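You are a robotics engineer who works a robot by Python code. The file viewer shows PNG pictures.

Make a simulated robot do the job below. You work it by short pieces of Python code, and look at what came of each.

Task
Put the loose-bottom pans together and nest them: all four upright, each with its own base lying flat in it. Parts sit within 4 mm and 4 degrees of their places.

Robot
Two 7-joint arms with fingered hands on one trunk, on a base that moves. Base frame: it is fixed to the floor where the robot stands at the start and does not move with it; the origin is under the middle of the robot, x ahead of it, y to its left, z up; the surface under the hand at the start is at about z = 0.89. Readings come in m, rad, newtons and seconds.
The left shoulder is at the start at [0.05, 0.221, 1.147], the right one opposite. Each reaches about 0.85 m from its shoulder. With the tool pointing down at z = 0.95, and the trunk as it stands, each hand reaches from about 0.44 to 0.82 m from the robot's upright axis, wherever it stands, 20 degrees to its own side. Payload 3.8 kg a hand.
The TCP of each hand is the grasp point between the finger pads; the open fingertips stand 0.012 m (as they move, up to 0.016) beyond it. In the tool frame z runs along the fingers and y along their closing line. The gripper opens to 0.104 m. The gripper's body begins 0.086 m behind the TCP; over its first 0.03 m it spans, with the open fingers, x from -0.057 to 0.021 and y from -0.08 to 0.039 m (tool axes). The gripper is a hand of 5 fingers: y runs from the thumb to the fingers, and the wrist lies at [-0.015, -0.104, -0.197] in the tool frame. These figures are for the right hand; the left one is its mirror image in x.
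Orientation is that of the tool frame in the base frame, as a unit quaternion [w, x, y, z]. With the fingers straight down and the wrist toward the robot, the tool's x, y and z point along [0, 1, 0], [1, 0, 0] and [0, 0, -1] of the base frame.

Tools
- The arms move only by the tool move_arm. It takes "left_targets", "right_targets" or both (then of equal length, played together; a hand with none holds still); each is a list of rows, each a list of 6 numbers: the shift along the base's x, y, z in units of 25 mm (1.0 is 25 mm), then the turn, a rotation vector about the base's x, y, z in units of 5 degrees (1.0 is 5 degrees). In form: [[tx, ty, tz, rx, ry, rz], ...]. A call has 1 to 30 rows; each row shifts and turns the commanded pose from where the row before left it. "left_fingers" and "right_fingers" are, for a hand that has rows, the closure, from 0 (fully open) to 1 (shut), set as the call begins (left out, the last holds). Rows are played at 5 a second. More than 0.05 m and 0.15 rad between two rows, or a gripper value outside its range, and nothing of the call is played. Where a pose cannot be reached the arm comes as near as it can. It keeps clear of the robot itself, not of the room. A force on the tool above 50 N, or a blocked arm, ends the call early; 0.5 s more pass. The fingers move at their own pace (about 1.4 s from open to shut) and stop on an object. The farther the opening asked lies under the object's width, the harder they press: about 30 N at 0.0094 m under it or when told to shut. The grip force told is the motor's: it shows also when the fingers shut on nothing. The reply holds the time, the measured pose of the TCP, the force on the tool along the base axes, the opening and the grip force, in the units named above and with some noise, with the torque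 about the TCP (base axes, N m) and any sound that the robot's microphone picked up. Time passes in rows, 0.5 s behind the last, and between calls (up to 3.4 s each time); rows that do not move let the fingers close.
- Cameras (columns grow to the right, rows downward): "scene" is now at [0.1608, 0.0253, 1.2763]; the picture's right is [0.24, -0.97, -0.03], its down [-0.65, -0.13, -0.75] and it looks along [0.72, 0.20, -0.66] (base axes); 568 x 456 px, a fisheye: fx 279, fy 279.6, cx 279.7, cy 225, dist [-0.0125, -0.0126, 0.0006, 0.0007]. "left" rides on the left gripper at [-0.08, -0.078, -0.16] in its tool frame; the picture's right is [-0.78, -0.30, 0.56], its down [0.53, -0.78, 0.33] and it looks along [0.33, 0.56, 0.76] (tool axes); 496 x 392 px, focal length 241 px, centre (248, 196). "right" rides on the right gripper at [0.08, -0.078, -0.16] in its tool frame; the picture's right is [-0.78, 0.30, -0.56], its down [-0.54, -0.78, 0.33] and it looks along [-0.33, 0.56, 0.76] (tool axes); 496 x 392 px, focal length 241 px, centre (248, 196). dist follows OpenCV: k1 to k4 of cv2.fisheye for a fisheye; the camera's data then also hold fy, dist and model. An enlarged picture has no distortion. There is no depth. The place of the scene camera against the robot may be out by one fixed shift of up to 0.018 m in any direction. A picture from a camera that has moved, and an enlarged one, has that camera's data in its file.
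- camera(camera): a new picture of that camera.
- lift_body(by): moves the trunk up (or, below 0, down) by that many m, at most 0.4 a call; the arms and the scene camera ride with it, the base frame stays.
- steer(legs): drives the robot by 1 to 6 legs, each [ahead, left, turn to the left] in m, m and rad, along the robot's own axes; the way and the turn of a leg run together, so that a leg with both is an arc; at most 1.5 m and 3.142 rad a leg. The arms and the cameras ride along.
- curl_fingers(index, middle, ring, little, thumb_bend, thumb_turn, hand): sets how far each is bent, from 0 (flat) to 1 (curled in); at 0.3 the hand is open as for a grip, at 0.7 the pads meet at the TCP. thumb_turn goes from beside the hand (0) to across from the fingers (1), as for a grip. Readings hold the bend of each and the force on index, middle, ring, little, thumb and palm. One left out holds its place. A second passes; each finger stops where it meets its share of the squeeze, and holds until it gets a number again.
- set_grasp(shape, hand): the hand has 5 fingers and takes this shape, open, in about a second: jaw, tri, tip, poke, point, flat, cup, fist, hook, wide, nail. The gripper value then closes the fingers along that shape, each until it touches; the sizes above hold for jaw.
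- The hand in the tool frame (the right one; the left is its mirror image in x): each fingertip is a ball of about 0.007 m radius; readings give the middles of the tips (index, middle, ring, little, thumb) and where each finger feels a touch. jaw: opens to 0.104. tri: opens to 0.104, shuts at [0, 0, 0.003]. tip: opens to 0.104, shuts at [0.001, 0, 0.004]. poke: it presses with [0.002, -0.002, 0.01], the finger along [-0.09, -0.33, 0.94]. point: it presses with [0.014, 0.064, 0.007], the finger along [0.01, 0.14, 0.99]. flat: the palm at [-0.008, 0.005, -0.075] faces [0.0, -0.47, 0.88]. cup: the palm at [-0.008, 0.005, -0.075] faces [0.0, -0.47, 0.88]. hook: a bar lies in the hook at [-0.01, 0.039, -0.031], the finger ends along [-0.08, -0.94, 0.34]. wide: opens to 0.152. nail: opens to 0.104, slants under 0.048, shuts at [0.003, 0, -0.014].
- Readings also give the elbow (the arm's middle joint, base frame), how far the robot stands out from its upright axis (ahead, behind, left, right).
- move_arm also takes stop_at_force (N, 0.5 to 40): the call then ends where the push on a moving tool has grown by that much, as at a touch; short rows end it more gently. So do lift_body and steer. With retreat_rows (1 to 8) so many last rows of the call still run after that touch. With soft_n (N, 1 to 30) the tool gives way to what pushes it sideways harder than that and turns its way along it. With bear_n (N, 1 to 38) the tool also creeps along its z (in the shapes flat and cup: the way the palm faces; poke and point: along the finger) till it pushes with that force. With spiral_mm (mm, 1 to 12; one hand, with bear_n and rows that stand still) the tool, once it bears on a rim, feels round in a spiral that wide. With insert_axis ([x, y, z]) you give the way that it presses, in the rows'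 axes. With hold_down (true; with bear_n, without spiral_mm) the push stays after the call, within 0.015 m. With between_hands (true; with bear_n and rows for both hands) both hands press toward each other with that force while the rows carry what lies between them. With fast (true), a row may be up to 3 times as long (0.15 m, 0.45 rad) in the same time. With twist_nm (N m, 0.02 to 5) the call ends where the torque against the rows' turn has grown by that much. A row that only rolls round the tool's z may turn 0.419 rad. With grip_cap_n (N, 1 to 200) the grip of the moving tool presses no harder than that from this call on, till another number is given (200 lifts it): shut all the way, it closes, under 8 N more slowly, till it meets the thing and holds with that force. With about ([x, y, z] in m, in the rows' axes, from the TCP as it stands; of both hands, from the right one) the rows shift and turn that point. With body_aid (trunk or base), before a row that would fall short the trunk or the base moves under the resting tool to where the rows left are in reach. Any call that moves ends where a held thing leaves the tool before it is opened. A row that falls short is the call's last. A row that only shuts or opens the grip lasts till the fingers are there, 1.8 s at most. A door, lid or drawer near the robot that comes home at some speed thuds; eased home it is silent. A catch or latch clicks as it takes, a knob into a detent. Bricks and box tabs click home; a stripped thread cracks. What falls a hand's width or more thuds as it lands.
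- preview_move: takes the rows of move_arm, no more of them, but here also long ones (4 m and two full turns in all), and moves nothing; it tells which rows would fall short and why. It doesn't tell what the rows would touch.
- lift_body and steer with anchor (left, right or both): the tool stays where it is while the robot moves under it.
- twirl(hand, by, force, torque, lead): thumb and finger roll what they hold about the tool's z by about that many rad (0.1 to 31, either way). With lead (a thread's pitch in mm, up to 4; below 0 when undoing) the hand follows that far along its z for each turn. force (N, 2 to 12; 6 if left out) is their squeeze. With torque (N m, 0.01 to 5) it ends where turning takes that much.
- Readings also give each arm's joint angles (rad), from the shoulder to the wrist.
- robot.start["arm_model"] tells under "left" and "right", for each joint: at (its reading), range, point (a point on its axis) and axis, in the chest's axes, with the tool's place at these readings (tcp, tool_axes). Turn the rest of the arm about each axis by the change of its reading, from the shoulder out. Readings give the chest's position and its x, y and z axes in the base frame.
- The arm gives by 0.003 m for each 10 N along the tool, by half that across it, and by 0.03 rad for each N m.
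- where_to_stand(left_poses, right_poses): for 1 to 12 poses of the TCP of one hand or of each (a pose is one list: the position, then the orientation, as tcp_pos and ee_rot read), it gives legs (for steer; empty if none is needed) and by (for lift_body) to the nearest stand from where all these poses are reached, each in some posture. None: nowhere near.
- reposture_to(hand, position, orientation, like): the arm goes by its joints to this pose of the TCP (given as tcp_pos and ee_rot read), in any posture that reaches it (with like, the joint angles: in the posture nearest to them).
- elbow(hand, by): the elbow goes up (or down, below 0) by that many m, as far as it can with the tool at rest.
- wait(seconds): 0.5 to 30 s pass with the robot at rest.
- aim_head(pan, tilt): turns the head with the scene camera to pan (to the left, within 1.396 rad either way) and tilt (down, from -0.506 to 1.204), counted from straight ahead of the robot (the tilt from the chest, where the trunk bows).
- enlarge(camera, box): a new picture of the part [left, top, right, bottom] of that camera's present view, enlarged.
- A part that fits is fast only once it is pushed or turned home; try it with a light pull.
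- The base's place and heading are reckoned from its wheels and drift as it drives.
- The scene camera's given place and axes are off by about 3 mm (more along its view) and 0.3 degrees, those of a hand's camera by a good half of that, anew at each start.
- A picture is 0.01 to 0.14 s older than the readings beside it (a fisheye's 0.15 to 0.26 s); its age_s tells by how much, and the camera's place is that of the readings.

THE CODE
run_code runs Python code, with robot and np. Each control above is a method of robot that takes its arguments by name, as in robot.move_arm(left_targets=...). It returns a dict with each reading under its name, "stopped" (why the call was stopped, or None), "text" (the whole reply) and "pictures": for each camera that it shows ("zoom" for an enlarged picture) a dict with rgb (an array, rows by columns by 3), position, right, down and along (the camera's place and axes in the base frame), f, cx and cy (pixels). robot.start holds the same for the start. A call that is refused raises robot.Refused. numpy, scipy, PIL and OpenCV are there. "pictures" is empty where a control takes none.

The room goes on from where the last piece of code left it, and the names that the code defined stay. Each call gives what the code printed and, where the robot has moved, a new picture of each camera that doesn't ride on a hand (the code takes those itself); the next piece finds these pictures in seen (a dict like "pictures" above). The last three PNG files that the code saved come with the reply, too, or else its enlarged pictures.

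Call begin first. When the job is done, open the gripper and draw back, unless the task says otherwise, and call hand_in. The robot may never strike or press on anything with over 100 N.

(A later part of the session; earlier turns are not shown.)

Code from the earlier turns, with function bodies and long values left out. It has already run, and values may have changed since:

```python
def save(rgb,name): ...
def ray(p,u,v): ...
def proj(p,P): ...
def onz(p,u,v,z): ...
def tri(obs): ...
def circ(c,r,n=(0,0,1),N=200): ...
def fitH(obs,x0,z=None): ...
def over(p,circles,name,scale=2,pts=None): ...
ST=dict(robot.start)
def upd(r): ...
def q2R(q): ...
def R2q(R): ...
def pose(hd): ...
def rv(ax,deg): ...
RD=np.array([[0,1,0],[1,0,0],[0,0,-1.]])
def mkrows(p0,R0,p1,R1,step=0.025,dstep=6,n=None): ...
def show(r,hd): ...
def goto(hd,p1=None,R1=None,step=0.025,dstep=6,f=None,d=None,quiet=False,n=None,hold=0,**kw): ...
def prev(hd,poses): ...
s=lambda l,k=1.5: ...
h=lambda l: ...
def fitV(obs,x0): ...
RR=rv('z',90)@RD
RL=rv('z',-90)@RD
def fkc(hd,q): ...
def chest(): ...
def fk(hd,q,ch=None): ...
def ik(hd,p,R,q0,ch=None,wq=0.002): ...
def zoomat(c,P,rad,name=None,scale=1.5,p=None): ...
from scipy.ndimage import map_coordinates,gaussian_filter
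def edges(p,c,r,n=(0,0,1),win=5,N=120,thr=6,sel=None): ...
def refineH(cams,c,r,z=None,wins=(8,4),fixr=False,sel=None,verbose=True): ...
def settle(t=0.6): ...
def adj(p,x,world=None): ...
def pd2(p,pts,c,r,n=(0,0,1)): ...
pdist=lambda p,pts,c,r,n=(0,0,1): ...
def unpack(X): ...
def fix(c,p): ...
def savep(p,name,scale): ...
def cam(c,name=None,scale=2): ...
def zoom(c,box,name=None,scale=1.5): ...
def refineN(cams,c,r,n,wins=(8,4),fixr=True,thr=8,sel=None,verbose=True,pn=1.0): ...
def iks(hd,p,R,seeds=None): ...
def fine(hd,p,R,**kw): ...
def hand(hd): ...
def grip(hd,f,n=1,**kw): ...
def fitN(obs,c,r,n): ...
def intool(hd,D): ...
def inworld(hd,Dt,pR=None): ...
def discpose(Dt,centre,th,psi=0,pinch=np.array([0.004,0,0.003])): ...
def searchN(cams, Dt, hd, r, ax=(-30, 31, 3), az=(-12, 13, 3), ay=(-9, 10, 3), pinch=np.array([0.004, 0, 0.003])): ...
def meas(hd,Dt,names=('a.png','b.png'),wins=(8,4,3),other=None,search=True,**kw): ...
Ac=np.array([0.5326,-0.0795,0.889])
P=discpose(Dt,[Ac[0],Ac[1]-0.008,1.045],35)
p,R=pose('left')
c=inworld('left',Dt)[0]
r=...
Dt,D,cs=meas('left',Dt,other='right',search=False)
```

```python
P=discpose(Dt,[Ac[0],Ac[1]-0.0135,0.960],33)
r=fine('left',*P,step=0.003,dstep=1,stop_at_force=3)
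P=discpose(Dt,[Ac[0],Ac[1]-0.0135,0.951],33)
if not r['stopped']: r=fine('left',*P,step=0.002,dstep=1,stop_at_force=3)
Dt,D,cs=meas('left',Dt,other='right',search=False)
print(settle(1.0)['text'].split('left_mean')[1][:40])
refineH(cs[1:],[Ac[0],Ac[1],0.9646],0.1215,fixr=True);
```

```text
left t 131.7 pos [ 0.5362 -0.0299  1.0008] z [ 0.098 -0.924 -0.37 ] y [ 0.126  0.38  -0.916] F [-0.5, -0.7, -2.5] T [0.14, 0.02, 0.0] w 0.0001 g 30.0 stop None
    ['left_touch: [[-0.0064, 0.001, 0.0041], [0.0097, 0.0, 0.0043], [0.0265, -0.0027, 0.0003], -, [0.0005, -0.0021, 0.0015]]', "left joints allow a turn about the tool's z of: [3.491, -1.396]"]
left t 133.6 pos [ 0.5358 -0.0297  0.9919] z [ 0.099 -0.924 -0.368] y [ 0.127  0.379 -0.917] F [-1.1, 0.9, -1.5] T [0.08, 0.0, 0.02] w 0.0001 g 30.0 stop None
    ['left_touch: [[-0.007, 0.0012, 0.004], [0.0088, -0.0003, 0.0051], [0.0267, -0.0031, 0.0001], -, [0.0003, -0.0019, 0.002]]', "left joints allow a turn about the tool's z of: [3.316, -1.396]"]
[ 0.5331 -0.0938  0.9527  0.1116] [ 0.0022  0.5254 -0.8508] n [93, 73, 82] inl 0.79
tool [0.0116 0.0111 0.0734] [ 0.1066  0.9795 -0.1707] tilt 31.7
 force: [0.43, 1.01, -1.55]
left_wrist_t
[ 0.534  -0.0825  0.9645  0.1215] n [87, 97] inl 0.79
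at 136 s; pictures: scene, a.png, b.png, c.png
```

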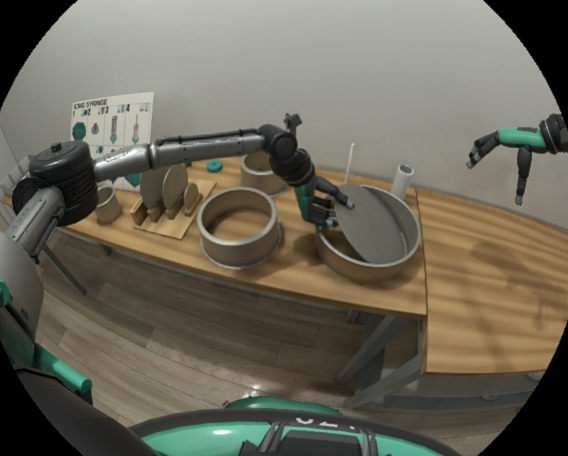

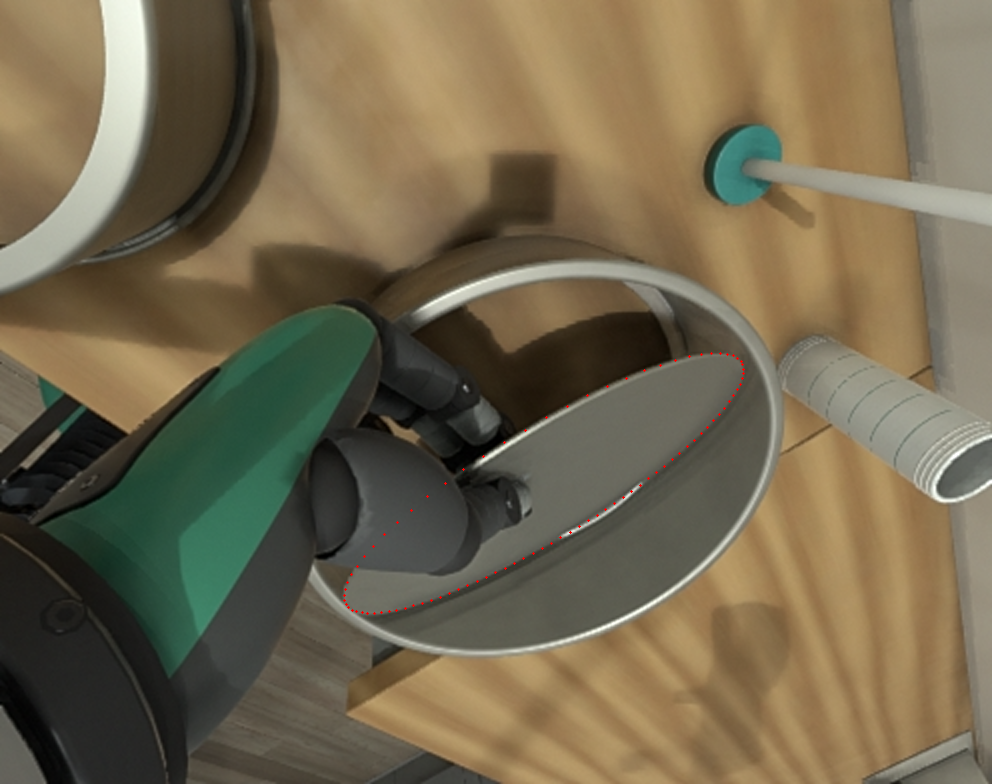

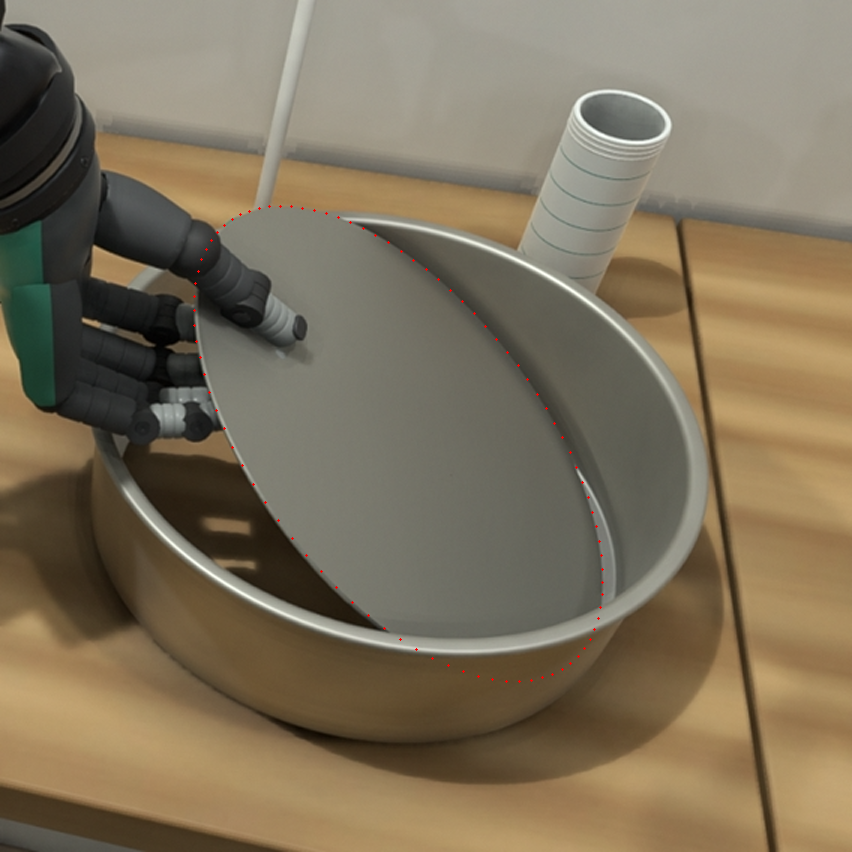

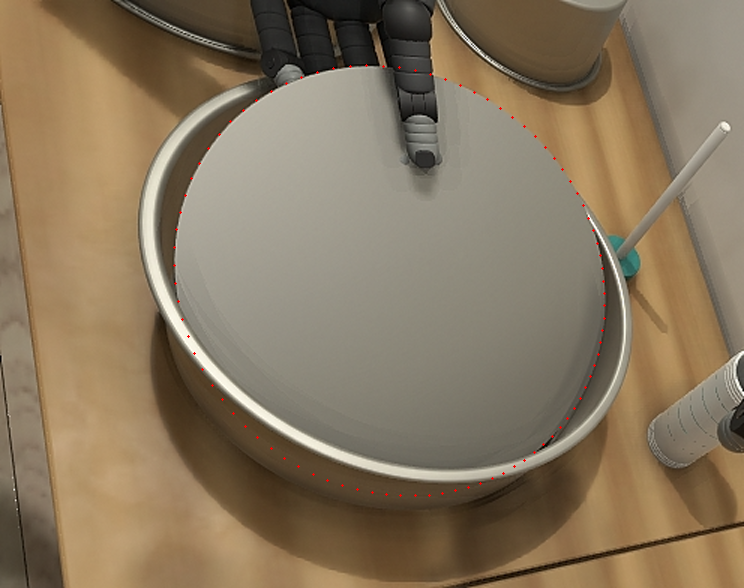

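```python
def curl(hd,**kw):
    r=upd(robot.curl_fingers(hand=hd,**kw)); show(r,hd); hand(hd); return r
def measW(D,cams=('scene','right'),names=('b.png','c.png'),wins=(10,5,3),extra=[]):
    settle(0.5); cs=[zoomat(c,D[0],D[1]*1.35+0.01) for c in cams]
    D=refineN(cs,*D,wins=wins,fixr=True); n=D[2]*np.sign(D[2][2]); dn=np.array([0,0,-1.])+n*n[2]; dn/=np.linalg.norm(dn)+1e-9
    print('tilt',np.degrees(np.arccos(n[2])).round(1),'low',D[0]+dn*D[1])
    for c,nm in zip(cs,names): over(c,[D]+extra,nm,1.5)
    return D,cs
curl('left',thumb_bend=0.45)
D,cs=measW(D)
goto('left',d=[0,0.008,0.0],step=0.002)
D,cs=measW(D)
```

```text
left t 136.9 pos [ 0.5356 -0.0298  0.9922] z [ 0.101 -0.924 -0.368] y [ 0.125  0.379 -0.917] F [-0.3, 1.5, -2.0] T [0.03, 0.01, -0.04] w 0.0339 g 0.7 stop None
    ['left_mean force: [0.04, 0.58, -1.23]', 'left_touch: [[-0.004, 0.0003, 0.0043], [0.0061, 0.0, 0.0047], [0.027, -0.0046, 0.0007], -, -]', 'right_mean force: [-0.04, -0.21, 0.27]']
 bend [0.7, 0.71, 0.71, 0.72, 0.48, 1.0] ff [0.6, 0.6, 0.3, 0.1, 0.0, 0.0] tips [[-0.0052, 0.0059, 0.0037], [0.0093, 0.0043, 0.003], [0.0275, 0.0016, 0.0007], [0.042, 0.0004, -0.0131], [0.0035, -0.0415, 0.003]]
[ 0.5321 -0.0946  0.9532  0.1116] [ 0.015   0.5384 -0.8426] n [76, 78] inl 0.89
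tilt 32.6 low [ 0.5295 -0.1887  0.8931]
left t 138.7 pos [ 0.5362 -0.0221  0.9922] z [ 0.1   -0.923 -0.372] y [ 0.127  0.383 -0.915] F [-0.3, -0.1, -1.4] T [0.02, -0.04, -0.04] w 0.0335 g 0.8 stop None
    ['left_touch: [[-0.0064, -0.0011, 0.0046], -, [0.027, -0.0039, 0.0008], -, -]', "left joints allow a turn about the tool's z of: [3.316, -1.396]"]
[ 0.5319 -0.0935  0.9514  0.1116] [ 0.0255  0.5219 -0.8526] n [72, 83] inl 0.87
tilt 31.5 low [ 0.5273 -0.1885  0.8931]
at 139 s; pictures: scene, b.png, c.png
```

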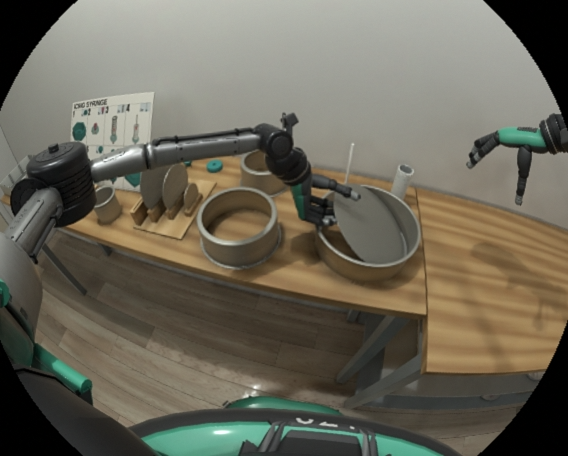

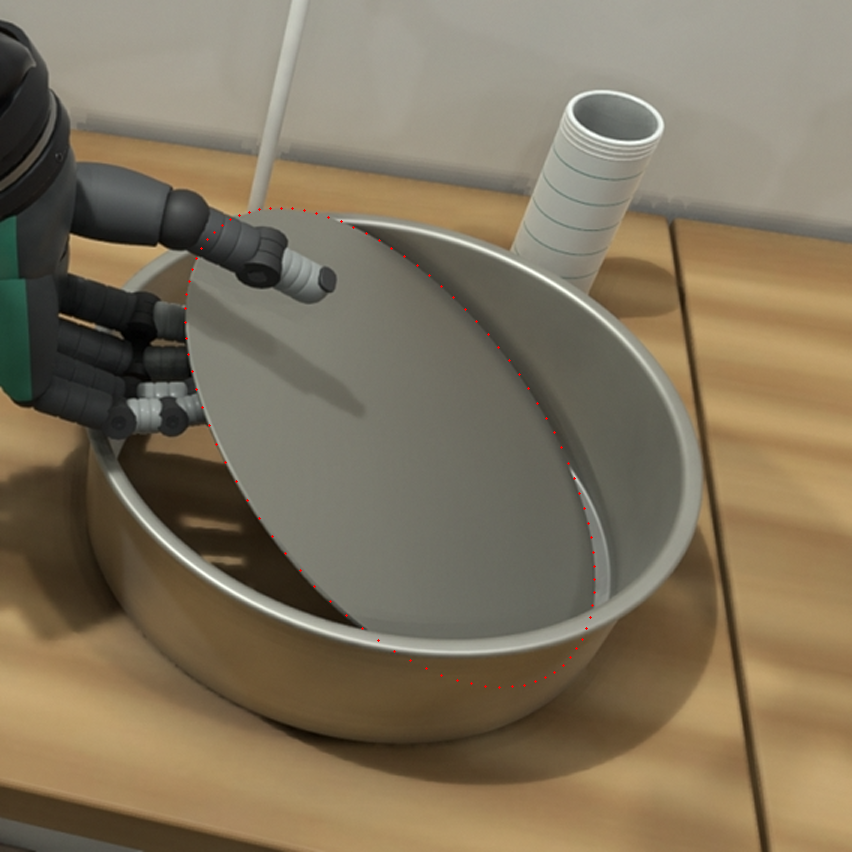

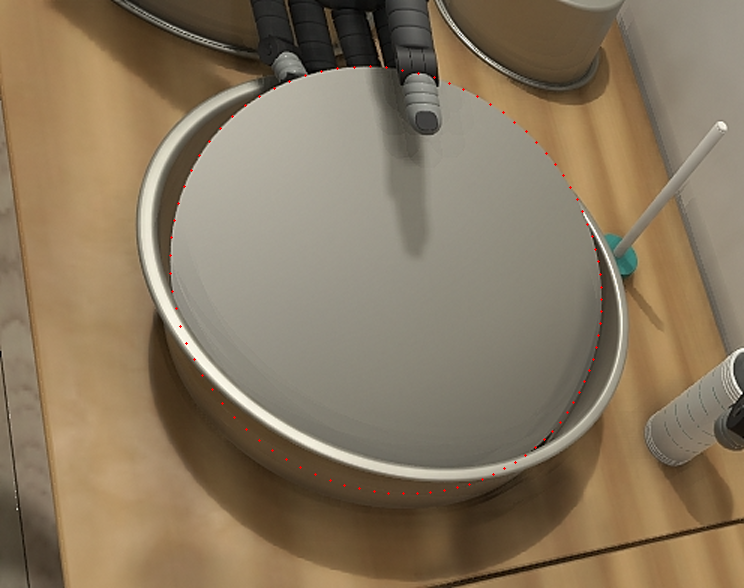

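```python
goto('left',d=[0,0.011,0.0],step=0.003)
D,cs=measW(D)
goto('left',d=[0,0.011,0.0],step=0.003)
D,cs=measW(D)
```

```text
left t 140.4 pos [ 0.5379 -0.0133  0.9923] z [ 0.1   -0.923 -0.372] y [ 0.127  0.383 -0.915] F [0.4, -1.7, 3.5] T [0.15, -0.01, -0.02] w 0.0329 g 2.8 stop None
    ['left_touch: [-, [0.0087, 0.0415, -0.0367], -, -, -]', "left joints allow a turn about the tool's z of: [3.316, -1.396]"]
[ 0.5316 -0.0886  0.9508  0.1116] [ 0.0262  0.5147 -0.857 ] n [75, 81] inl 0.86
tilt 31.0 low [ 0.5267 -0.1842  0.8933]
left t 142.0 pos [ 0.5362 -0.0025  0.9936] z [ 0.103 -0.923 -0.372] y [ 0.126  0.383 -0.915] F [0.9, -2.1, 3.0] T [0.1, -0.01, -0.02] w 0.0328 g 3.0 stop None
    ['left_touch: [-, [0.0092, 0.0423, -0.0324], -, -, -]', "left joints allow a turn about the tool's z of: [3.316, -1.396]"]
[ 0.5316 -0.082   0.9504  0.1116] [ 0.0232  0.5117 -0.8588] n [73, 81] inl 0.86
tilt 30.8 low [ 0.5272 -0.1778  0.8932]
at 143 s; pictures: scene, b.png, c.png
```

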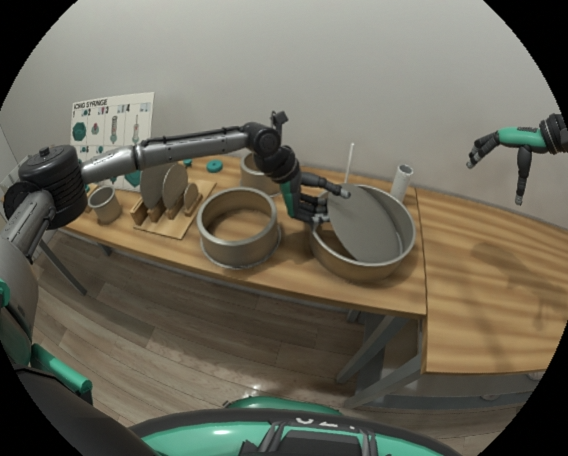

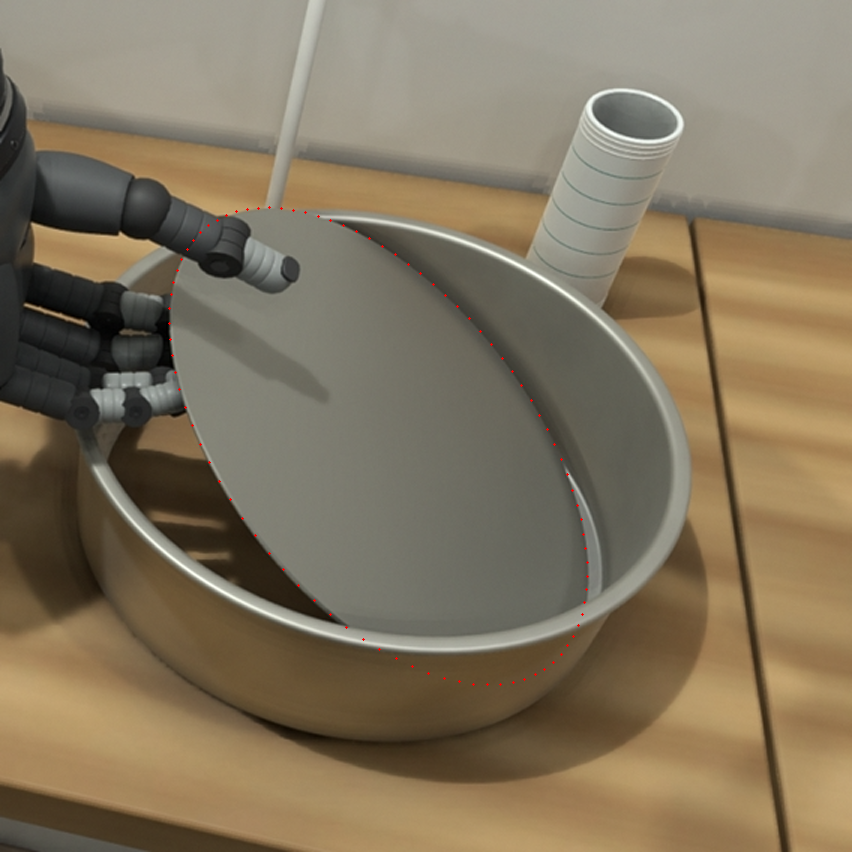

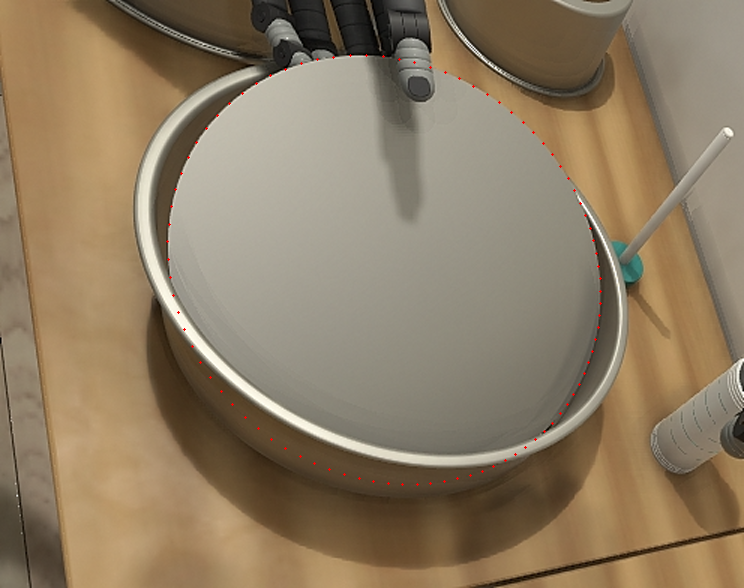

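```python
goto('left',d=[0,0.0,0.005],step=0.003)
goto('left',d=[0,0.012,0.0],step=0.003,hold=2)
D,cs=measW(D)
xa=refineH(cs,[Ac[0],Ac[1]+0.008,0.9646],0.1215,fixr=True)
```

```text
left t 143.3 pos [ 0.5367 -0.0003  0.9966] z [ 0.099 -0.923 -0.372] y [ 0.124  0.383 -0.915] F [0.2, 0.3, -2.2] T [0.0, -0.04, 0.02] w 0.0335 g 0.5 stop None
    ['left_touch: [[-0.0045, 0.0012, 0.004], [0.0047, 0.0021, 0.0039], [0.0265, -0.0045, 0.0004], -, -]', "left joints allow a turn about the tool's z of: [3.491, -1.571]"]
left t 144.6 pos [0.537  0.0101 0.9957] z [ 0.101 -0.923 -0.372] y [ 0.125  0.383 -0.915] F [-0.7, 0.7, -0.2] T [0.0, 0.02, -0.01] w 0.0335 g 0.4 stop None
    ['left_mean force: [0.14, 0.01, 0.01]', 'left_touch: [[-0.0044, 0.0004, 0.0046], [0.009, 0.0426, -0.0256], [0.0272, -0.0052, -0.0003], -, -]', 'right_mean force: [0.33, 0.12, 0.0]', "left joints allow a turn about the tool's z of: [3.491, -1.571]"]
[ 0.5318 -0.0804  0.9481  0.1116] [ 0.0224  0.4914 -0.8707] n [75, 79] inl 0.85
tilt 29.5 low [ 0.5273 -0.1775  0.8931]
[ 0.5326 -0.0715  0.9648  0.1215] n [95, 105] inl 0.81
at 145 s; pictures: scene, b.png, c.png
```

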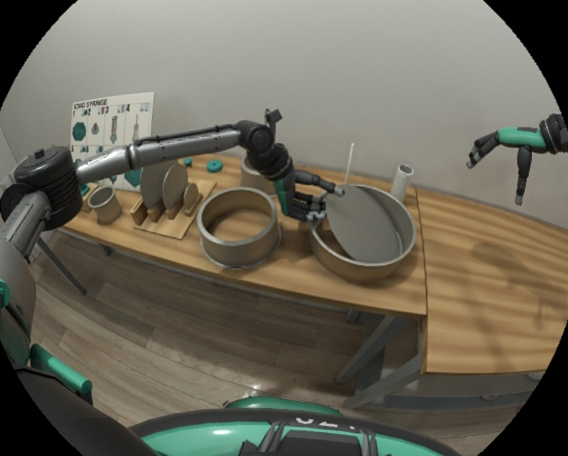

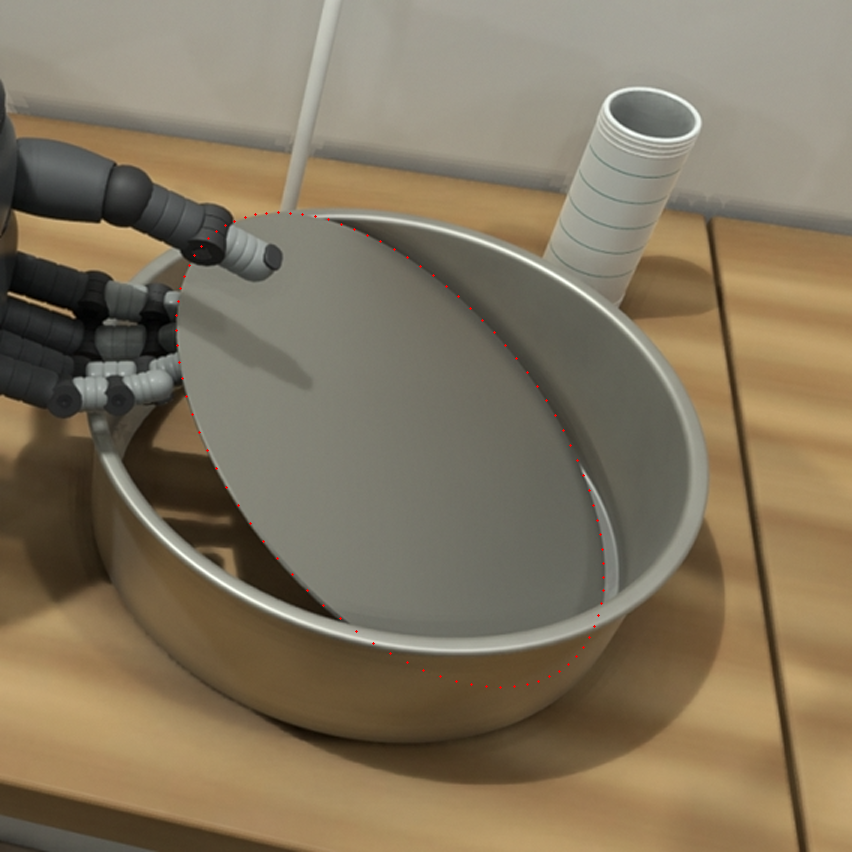

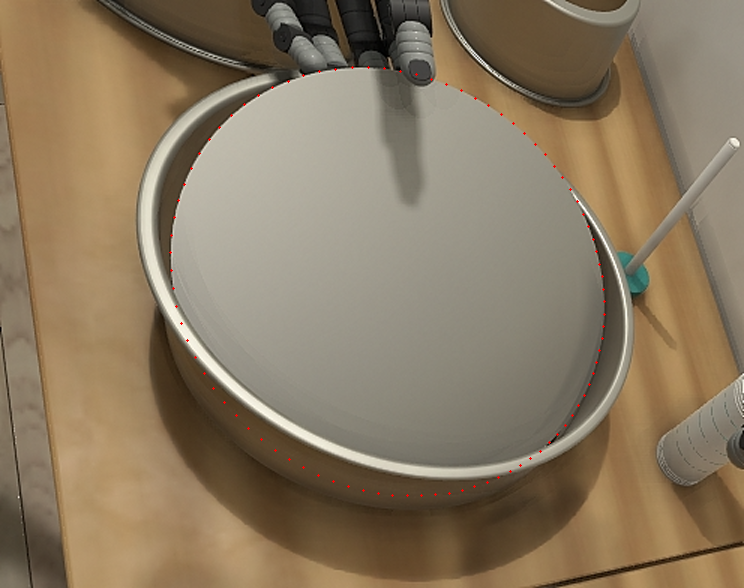

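```python
r=goto('left',d=[0,0.033,0.004],step=0.008,hold=2)
r=goto('left',d=[0,0.02,0.10],step=0.02)
settle()
a=zoomat('scene',Ac+[0,0,0.04],0.14,'a.png'); 
goto('right',[0.45,-0.06,1.15],rv('z',-40)@RD); settle()
b=zoomat('right',Ac+[0,0,0.04],0.14,'b.png',2)
```

```text
left t 146.6 pos [0.5373 0.0435 0.9994] z [ 0.101 -0.923 -0.372] y [ 0.125  0.383 -0.915] F [0.4, 0.1, -1.0] T [-0.02, 0.0, 0.0] w 0.0319 g 0.0 stop None
    ['left_mean force: [0.1, 0.35, -0.37]', 'right_mean force: [0.02, -0.23, 0.03]', "left joints allow a turn about the tool's z of: [3.491, -1.571]"]
left t 148.3 pos [0.5363 0.0638 1.0995] z [ 0.099 -0.923 -0.372] y [ 0.124  0.383 -0.915] F [0.4, 0.2, 0.5] T [-0.01, 0.04, 0.01] w 0.0315 g 0.0 stop None
    ["left joints allow a turn about the tool's z of: [6.283, -1.571]"]
right t 152.6 pos [ 0.4489 -0.0625  1.1509] z [ 0.005 -0.002 -1.   ] y [ 0.77  -0.639  0.005] F [0.3, 0.4, 0.6] T [-0.02, 0.0, 0.01] w 0.1021 g 0.0 stop None
    ["right joints allow a turn about the tool's z of: [1.571, -4.538]"]
at 153 s; pictures: scene, a.png, b.png
```

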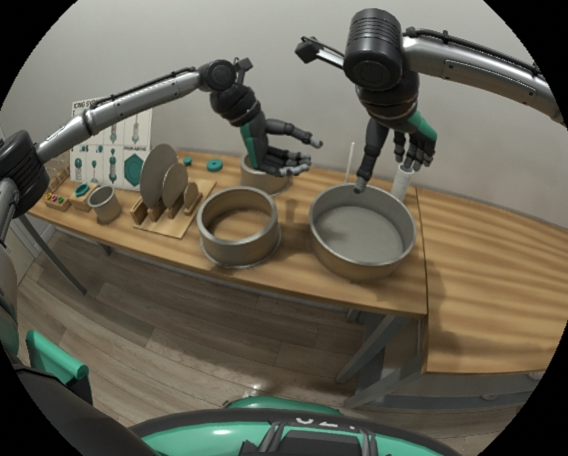

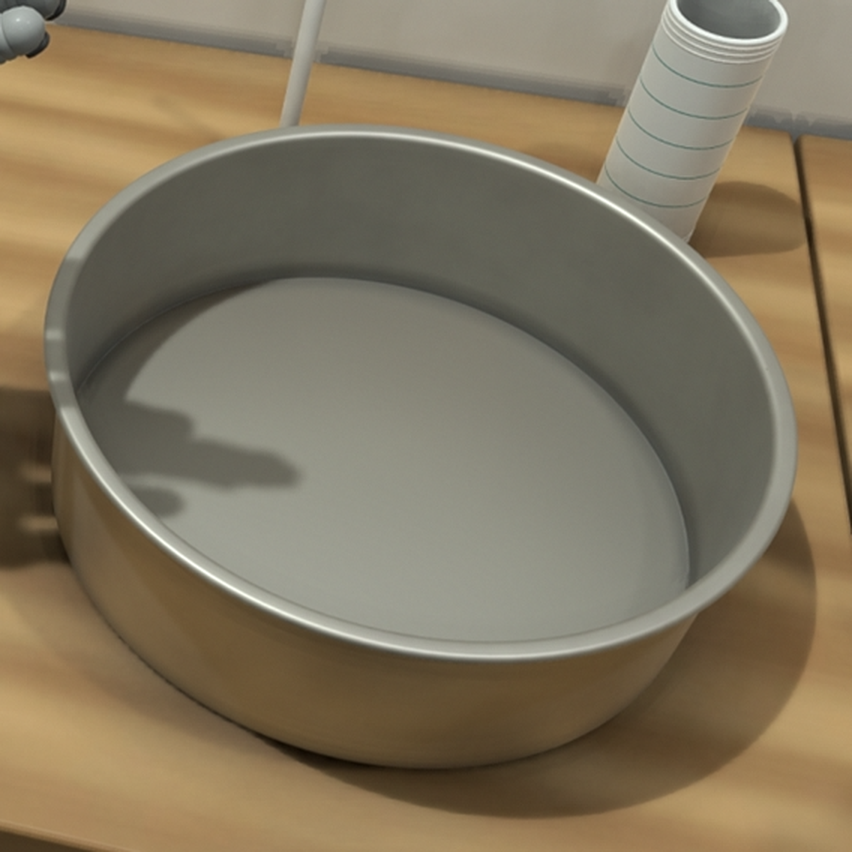

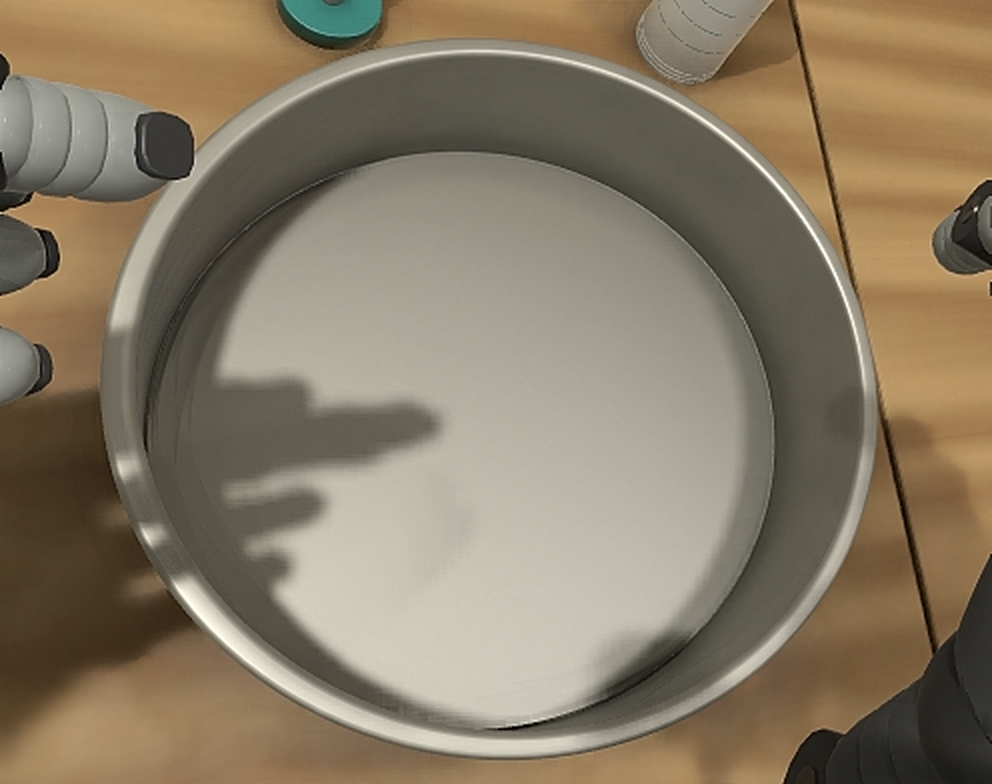

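```python
xa=refineH([a,b],[Ac[0],Ac[1]+0.008,0.9646],0.1215,fixr=True)
Dd=refineN([a,b],[xa[0],xa[1],0.894],0.1116,[0,0,1],wins=(6,3))
Ac=np.array([xa[0],xa[1],0.889])
goto('right',[0.45,-0.30,1.22],RD)
Bc=np.array([0.4977,0.2044,0.9656])
RgB=rv('z',-45)@rv('y',-7)@RD
pgB=Bc+rv('z',-45)@[0.0895,0,0]+[0,0,-0.033]
print(pgB,RgB)
RHL=rv('x',-90)@RL; RHR=rv('x',90)@RR
Hc=np.array([0.50,0.02,1.15])
for al in (20,-20):
    M=rv('y',al); print('L',al,iks('left',Hc+M@[0,0.005,0.09],M@rv('x',0)@RHL))
    M=rv('y',-al); print('R',-al,iks('right',Hc+M@[0,-0.005,0.09],M@RHR))
print(iks('left',pgB,RgB))
```

```text
[ 0.533  -0.0723  0.9648  0.1215] n [114, 119] inl 0.76
[ 0.5321 -0.0739  0.8903  0.1116] [-0.0294  0.0136  0.9995] n [82, 93] inl 0.67
right t 155.8 pos [ 0.4517 -0.3     1.219 ] z [ 0.004  0.007 -1.   ] y [ 1.    -0.001  0.004] F [0.0, 0.3, 1.2] T [0.0, 0.01, -0.03] w 0.1021 g 0.0 stop None
    ["right joints allow a turn about the tool's z of: [2.618, -2.793]"]
[0.561  0.1411 0.9326] [[ 0.7071  0.7018  0.0862]
 [ 0.7071 -0.7018 -0.0862]
 [ 0.      0.1219 -0.9925]]
L 20 [(array([ 0.57,  0.04, -0.04,  1.42,  2.13, -1.13, -0.97]), np.float64(0.44)), (array([ 1.37,  0.76, -1.64,  1.42, -2.3 , -1.04, -1.99]), np.float64(0.56)), (array([ 0.9 ,  0.65, -0.93,  1.42,  0.19,  0.88,  1.51]), np.float64(1.05))]
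R -20 [(array([ 0.62,  0.03, -0.15,  1.37,  2.28, -1.44, -1.62]), np.float64(0.43)), (array([ 1.41,  0.65, -1.67,  1.37, -2.53, -1.32, -2.48]), np.float64(0.33)), (array([ 0.9 ,  0.52, -0.87,  1.37, -0.06,  1.21,  1.06]), np.float64(0.79))]
L -20 [(array([ 0.61,  0.07, -0.07,  1.38,  2.3 , -1.5 , -1.57]), np.float64(0.47)), (array([ 1.4 ,  0.74, -1.65,  1.38, -2.56, -1.38, -2.44]), np.float64(0.31)), (array([ 0.87,  0.58, -0.81,  1.38, -0.06,  1.28,  1.1 ]), np.float64(0.73))]
R 20 [(array([ 0.58,  0.01, -0.12,  1.41,  2.14, -1.05, -1.02]), np.float64(0.41)), (array([ 1.37,  0.67, -1.63,  1.41, -2.27, -0.99, -2.05]), np.float64(0.59)), (array([ 0.93,  0.58, -0.98,  1.41,  0.22,  0.82,  1.44]), np.float64(0.98))]
[(array([ 0.72,  0.69, -0.76,  1.54,  1.13, -0.93, -0.31]), np.float64(0.98))]
at 156 s; pictures: scene
```

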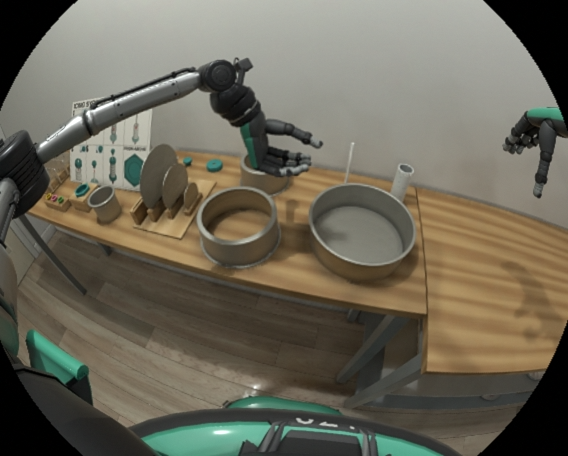

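```python
over(b,[([Ac[0],Ac[1],0.893],0.1116),([Ac[0],Ac[1],0.9648],0.1215)],'c.png',2)
goto('left',[0.53,0.15,1.15],rv('z',60)@RD)
goto('left',[0.55,0.15,1.10],RgB,f=0.68)
fine('left',pgB+[0,0,0.065],RgB); hand('left'); print(ST['left_joint angles'])
La=cam('left'); xb=refineH([La,zoomat('scene',Bc,0.12)],Bc,0.0776,fixr=True)
over(La,[(xb[:3],xb[3])],'a.png',pts=np.array([pgB+[0,0,0.033]]))
zoomat('scene',pgB+[0,0,0.05],0.1,'b.png');
```

```text
left t 158.7 pos [0.5296 0.1484 1.1504] z [-0.     0.006 -1.   ] y [0.504 0.864 0.005] F [0.2, 0.5, 0.3] T [-0.03, -0.02, -0.01] w 0.0313 g 0.0 stop None
    ["left joints allow a turn about the tool's z of: [3.491, -1.222]"]
left t 162.8 pos [0.5501 0.1503 1.1024] z [ 0.084 -0.092 -0.992] y [ 0.708 -0.695  0.125] F [-0.6, -0.3, 0.8] T [0.03, -0.02, -0.02] w 0.032 g 0.1 stop None
    ["left joints allow a turn about the tool's z of: [2.094, -3.316]"]
left t 165.4 pos [0.561  0.1402 0.9982] z [ 0.087 -0.085 -0.993] y [ 0.702 -0.702  0.122] F [-0.7, -0.4, -0.2] T [-0.02, 0.03, 0.0] w 0.032 g 0.1 stop None
    ["left joints allow a turn about the tool's z of: [1.745, 0.0]"]
 bend [0.57, 0.57, 0.57, 0.57, 0.58, 1.0] ff [0.0, 0.1, 0.0, 0.1, 0.0, 0.0] tips [[-0.0064, 0.023, 0.0037], [0.0114, 0.0231, 0.0041], [0.0267, 0.0248, -0.0001], [0.0415, 0.0261, -0.012], [0.0004, -0.0243, 0.0027]]
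[1.623, 0.883, -1.862, 1.618, 1.641, -0.531, -0.101]
[0.4999 0.2056 0.9635 0.0776] n [50, 120] inl 0.66
at 166 s; pictures: scene, c.png, a.png, b.png
```

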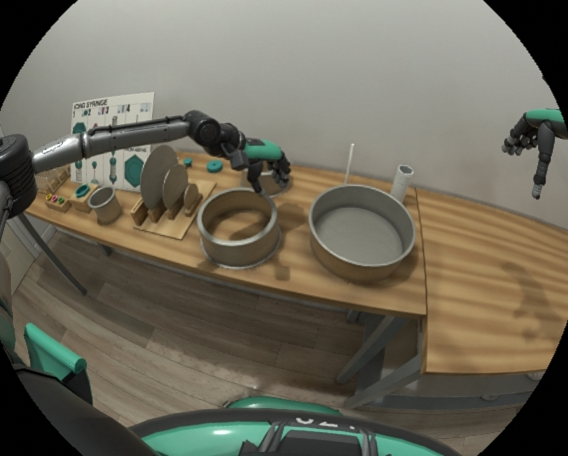

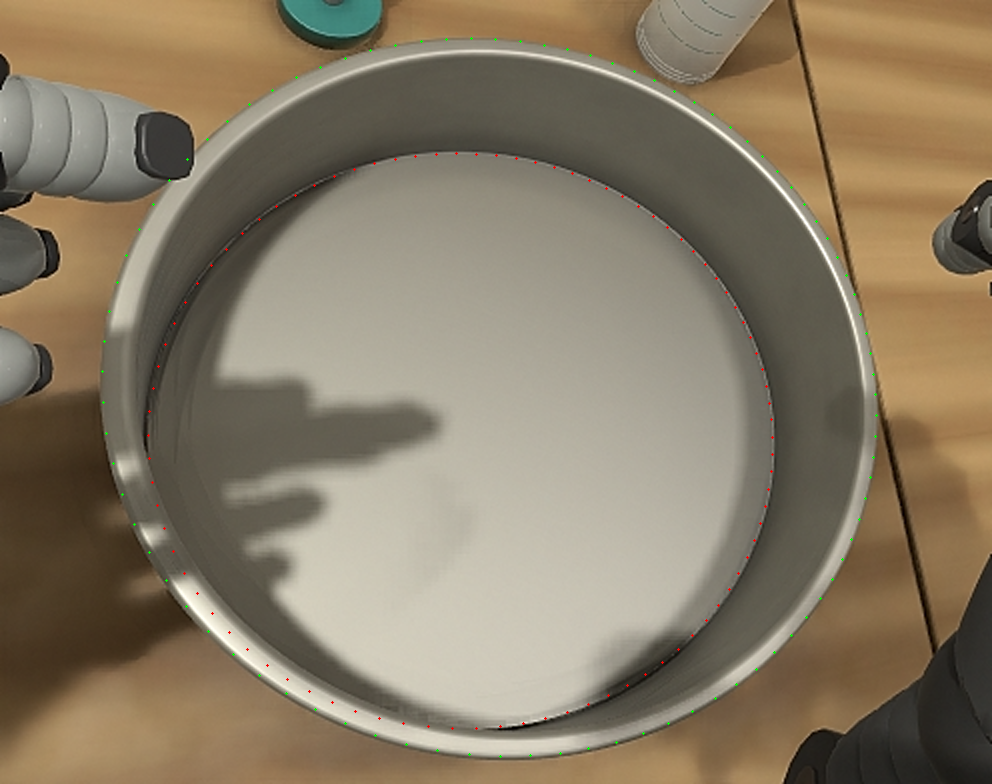

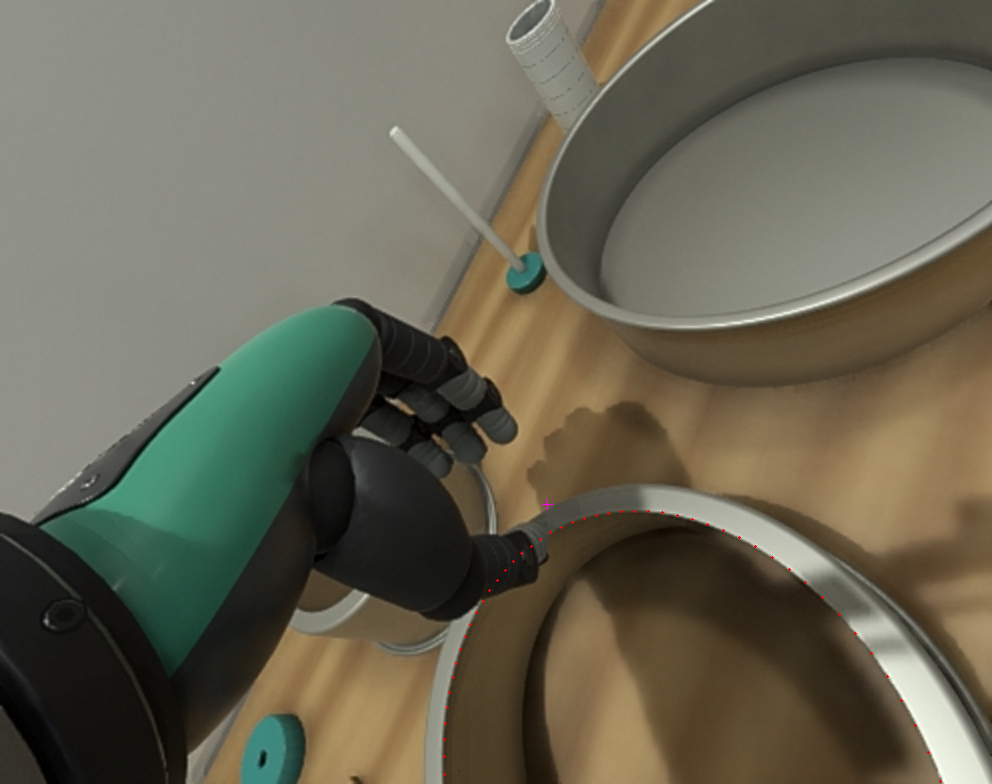

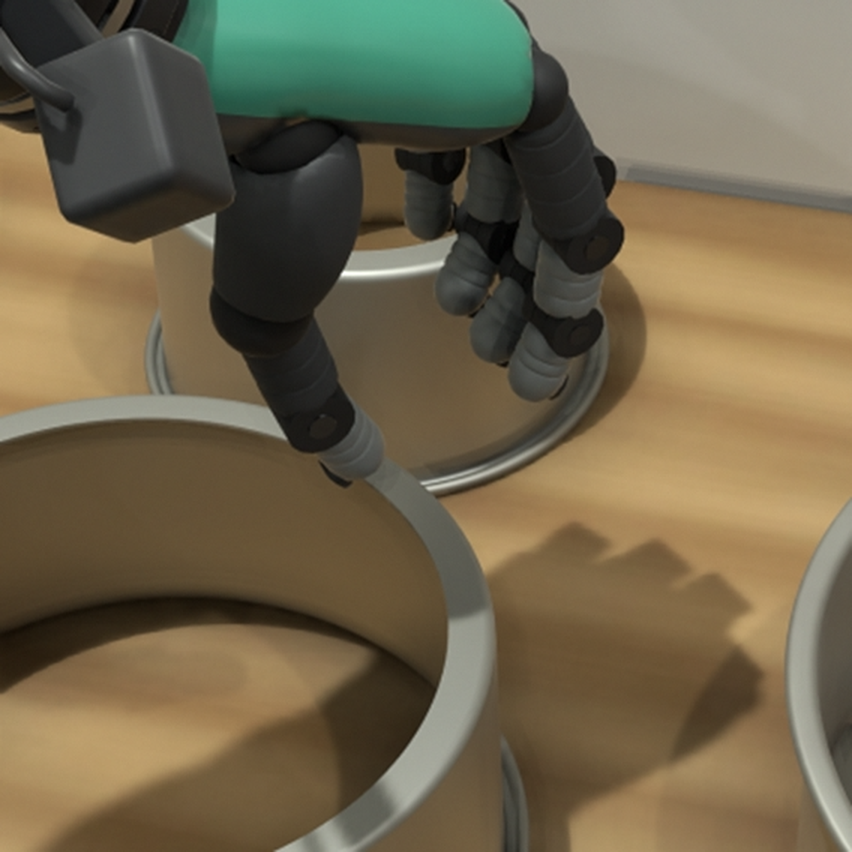

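```python
ur=rv('z',-45)@np.array([1,0,0.]); pgB=pgB+[0.001,0.0005,0]
goto('left',pgB-ur*0.005+[0,0,0.05],RgB,step=0.01,quiet=True)
r=goto('left',pgB-ur*0.005,RgB,step=0.008,stop_at_force=4)
if not r['stopped']:
    fine('left',pgB,RgB); grip('left',0.85); grip('left',1.0,4)
    r=goto('left',pgB+[0,0,0.04],RgB,step=0.006,hold=3); hand('left')
La=cam('left','a.png');zoomat('scene',Bc+[0,0,0.02],0.15,'b.png');
```

```text
left t 169.1 pos [0.5582 0.1473 0.9308] z [ 0.086 -0.092 -0.992] y [ 0.702 -0.701  0.126] F [-0.1, 0.0, -0.2] T [0.0, -0.01, -0.01] w 0.032 g 0.0 stop None
    ["left joints allow a turn about the tool's z of: [0.0, 0.0]"]
left t 170.7 pos [0.5622 0.1424 0.9344] z [ 0.085 -0.09  -0.992] y [ 0.702 -0.701  0.124] F [0.3, 0.6, 0.2] T [-0.01, -0.02, -0.02] w 0.032 g 0.1 stop None
    ["left joints allow a turn about the tool's z of: [0.0, 0.0]"]
left t 172.4 pos [0.5621 0.1425 0.9344] z [ 0.085 -0.09  -0.992] y [ 0.702 -0.701  0.124] F [0.1, -0.2, 0.2] T [-0.02, -0.01, -0.03] w 0.0168 g 0.1 stop None
    ['left_mean force: [-0.21, 0.15, -0.27]', 'right_mean force: [-0.05, 0.01, 0.16]', "left joints allow a turn about the tool's z of: [0.0, 0.0]"]
 bend [0.67, 0.65, 0.64, 0.64, 0.65, 1.0] ff [0.0, 0.0, 0.0, 0.0, 0.0, 0.1] tips [[-0.0057, 0.0126, 0.0026], [0.0107, 0.015, 0.0033], [0.0272, 0.0148, 0.0007], [0.0417, 0.018, -0.0121], [-0.0002, -0.0095, 0.0015]]
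left t 173.8 pos [0.5627 0.1402 0.9337] z [ 0.087 -0.091 -0.992] y [ 0.7   -0.702  0.126] F [-0.2, 1.5, 0.2] T [-0.05, 0.02, -0.06] w 0.0 g 30.2 stop None
    ['left_mean force: [0.03, 0.01, 0.29]', 'left_touch: [[-0.0066, 0.0023, 0.0046], [0.0089, 0.001, 0.0031], [0.0265, -0.0031, 0.0002], -, [-0.0006, 0.0, 0.0021]]', 'right_mean force: [-0.1, -0.02, -0.22]', "left joints allow a turn about the tool's z of: [0.0, 0.0]"]
 bend [0.7, 0.71, 0.71, 0.72, 0.72, 1.0] ff [16.2, 6.7, 3.0, 0.0, 26.2, 0.1] tips [[-0.006, 0.0056, 0.0043], [0.0099, 0.0061, 0.0032], [0.0278, 0.0008, 0.0009], [0.0422, 0.004, -0.0127], [-0.0018, -0.0036, 0.0012]]
left t 176.1 pos [0.5615 0.1426 0.9721] z [ 0.089 -0.089 -0.992] y [ 0.7   -0.703  0.125] F [0.1, 0.1, -1.0] T [-0.05, -0.12, 0.0] w 0.0 g 30.0 stop None
    ['left_mean force: [-0.19, 0.01, -2.06]', 'left_touch: [[-0.006, 0.0029, 0.0038], [0.0111, -0.0007, 0.0032], [0.0245, -0.0051, -0.0001], -, [0.0002, 0.0, 0.0013]]', 'right_mean force: [0.15, 0.05, -0.13]', "left joints allow a turn about the tool's z of: [0.0, 0.0]"]
 bend [0.7, 0.71, 0.72, 0.72, 0.71, 1.0] ff [19.1, 6.1, 2.3, 0.0, 28.0, 0.1] tips [[-0.0061, 0.0069, 0.0039], [0.011, 0.0054, 0.0031], [0.027, -0.0003, -0.0004], [0.0422, 0.004, -0.0127], [-0.0018, -0.0036, 0.0012]]
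at 176 s; pictures: scene, a.png, b.png
```

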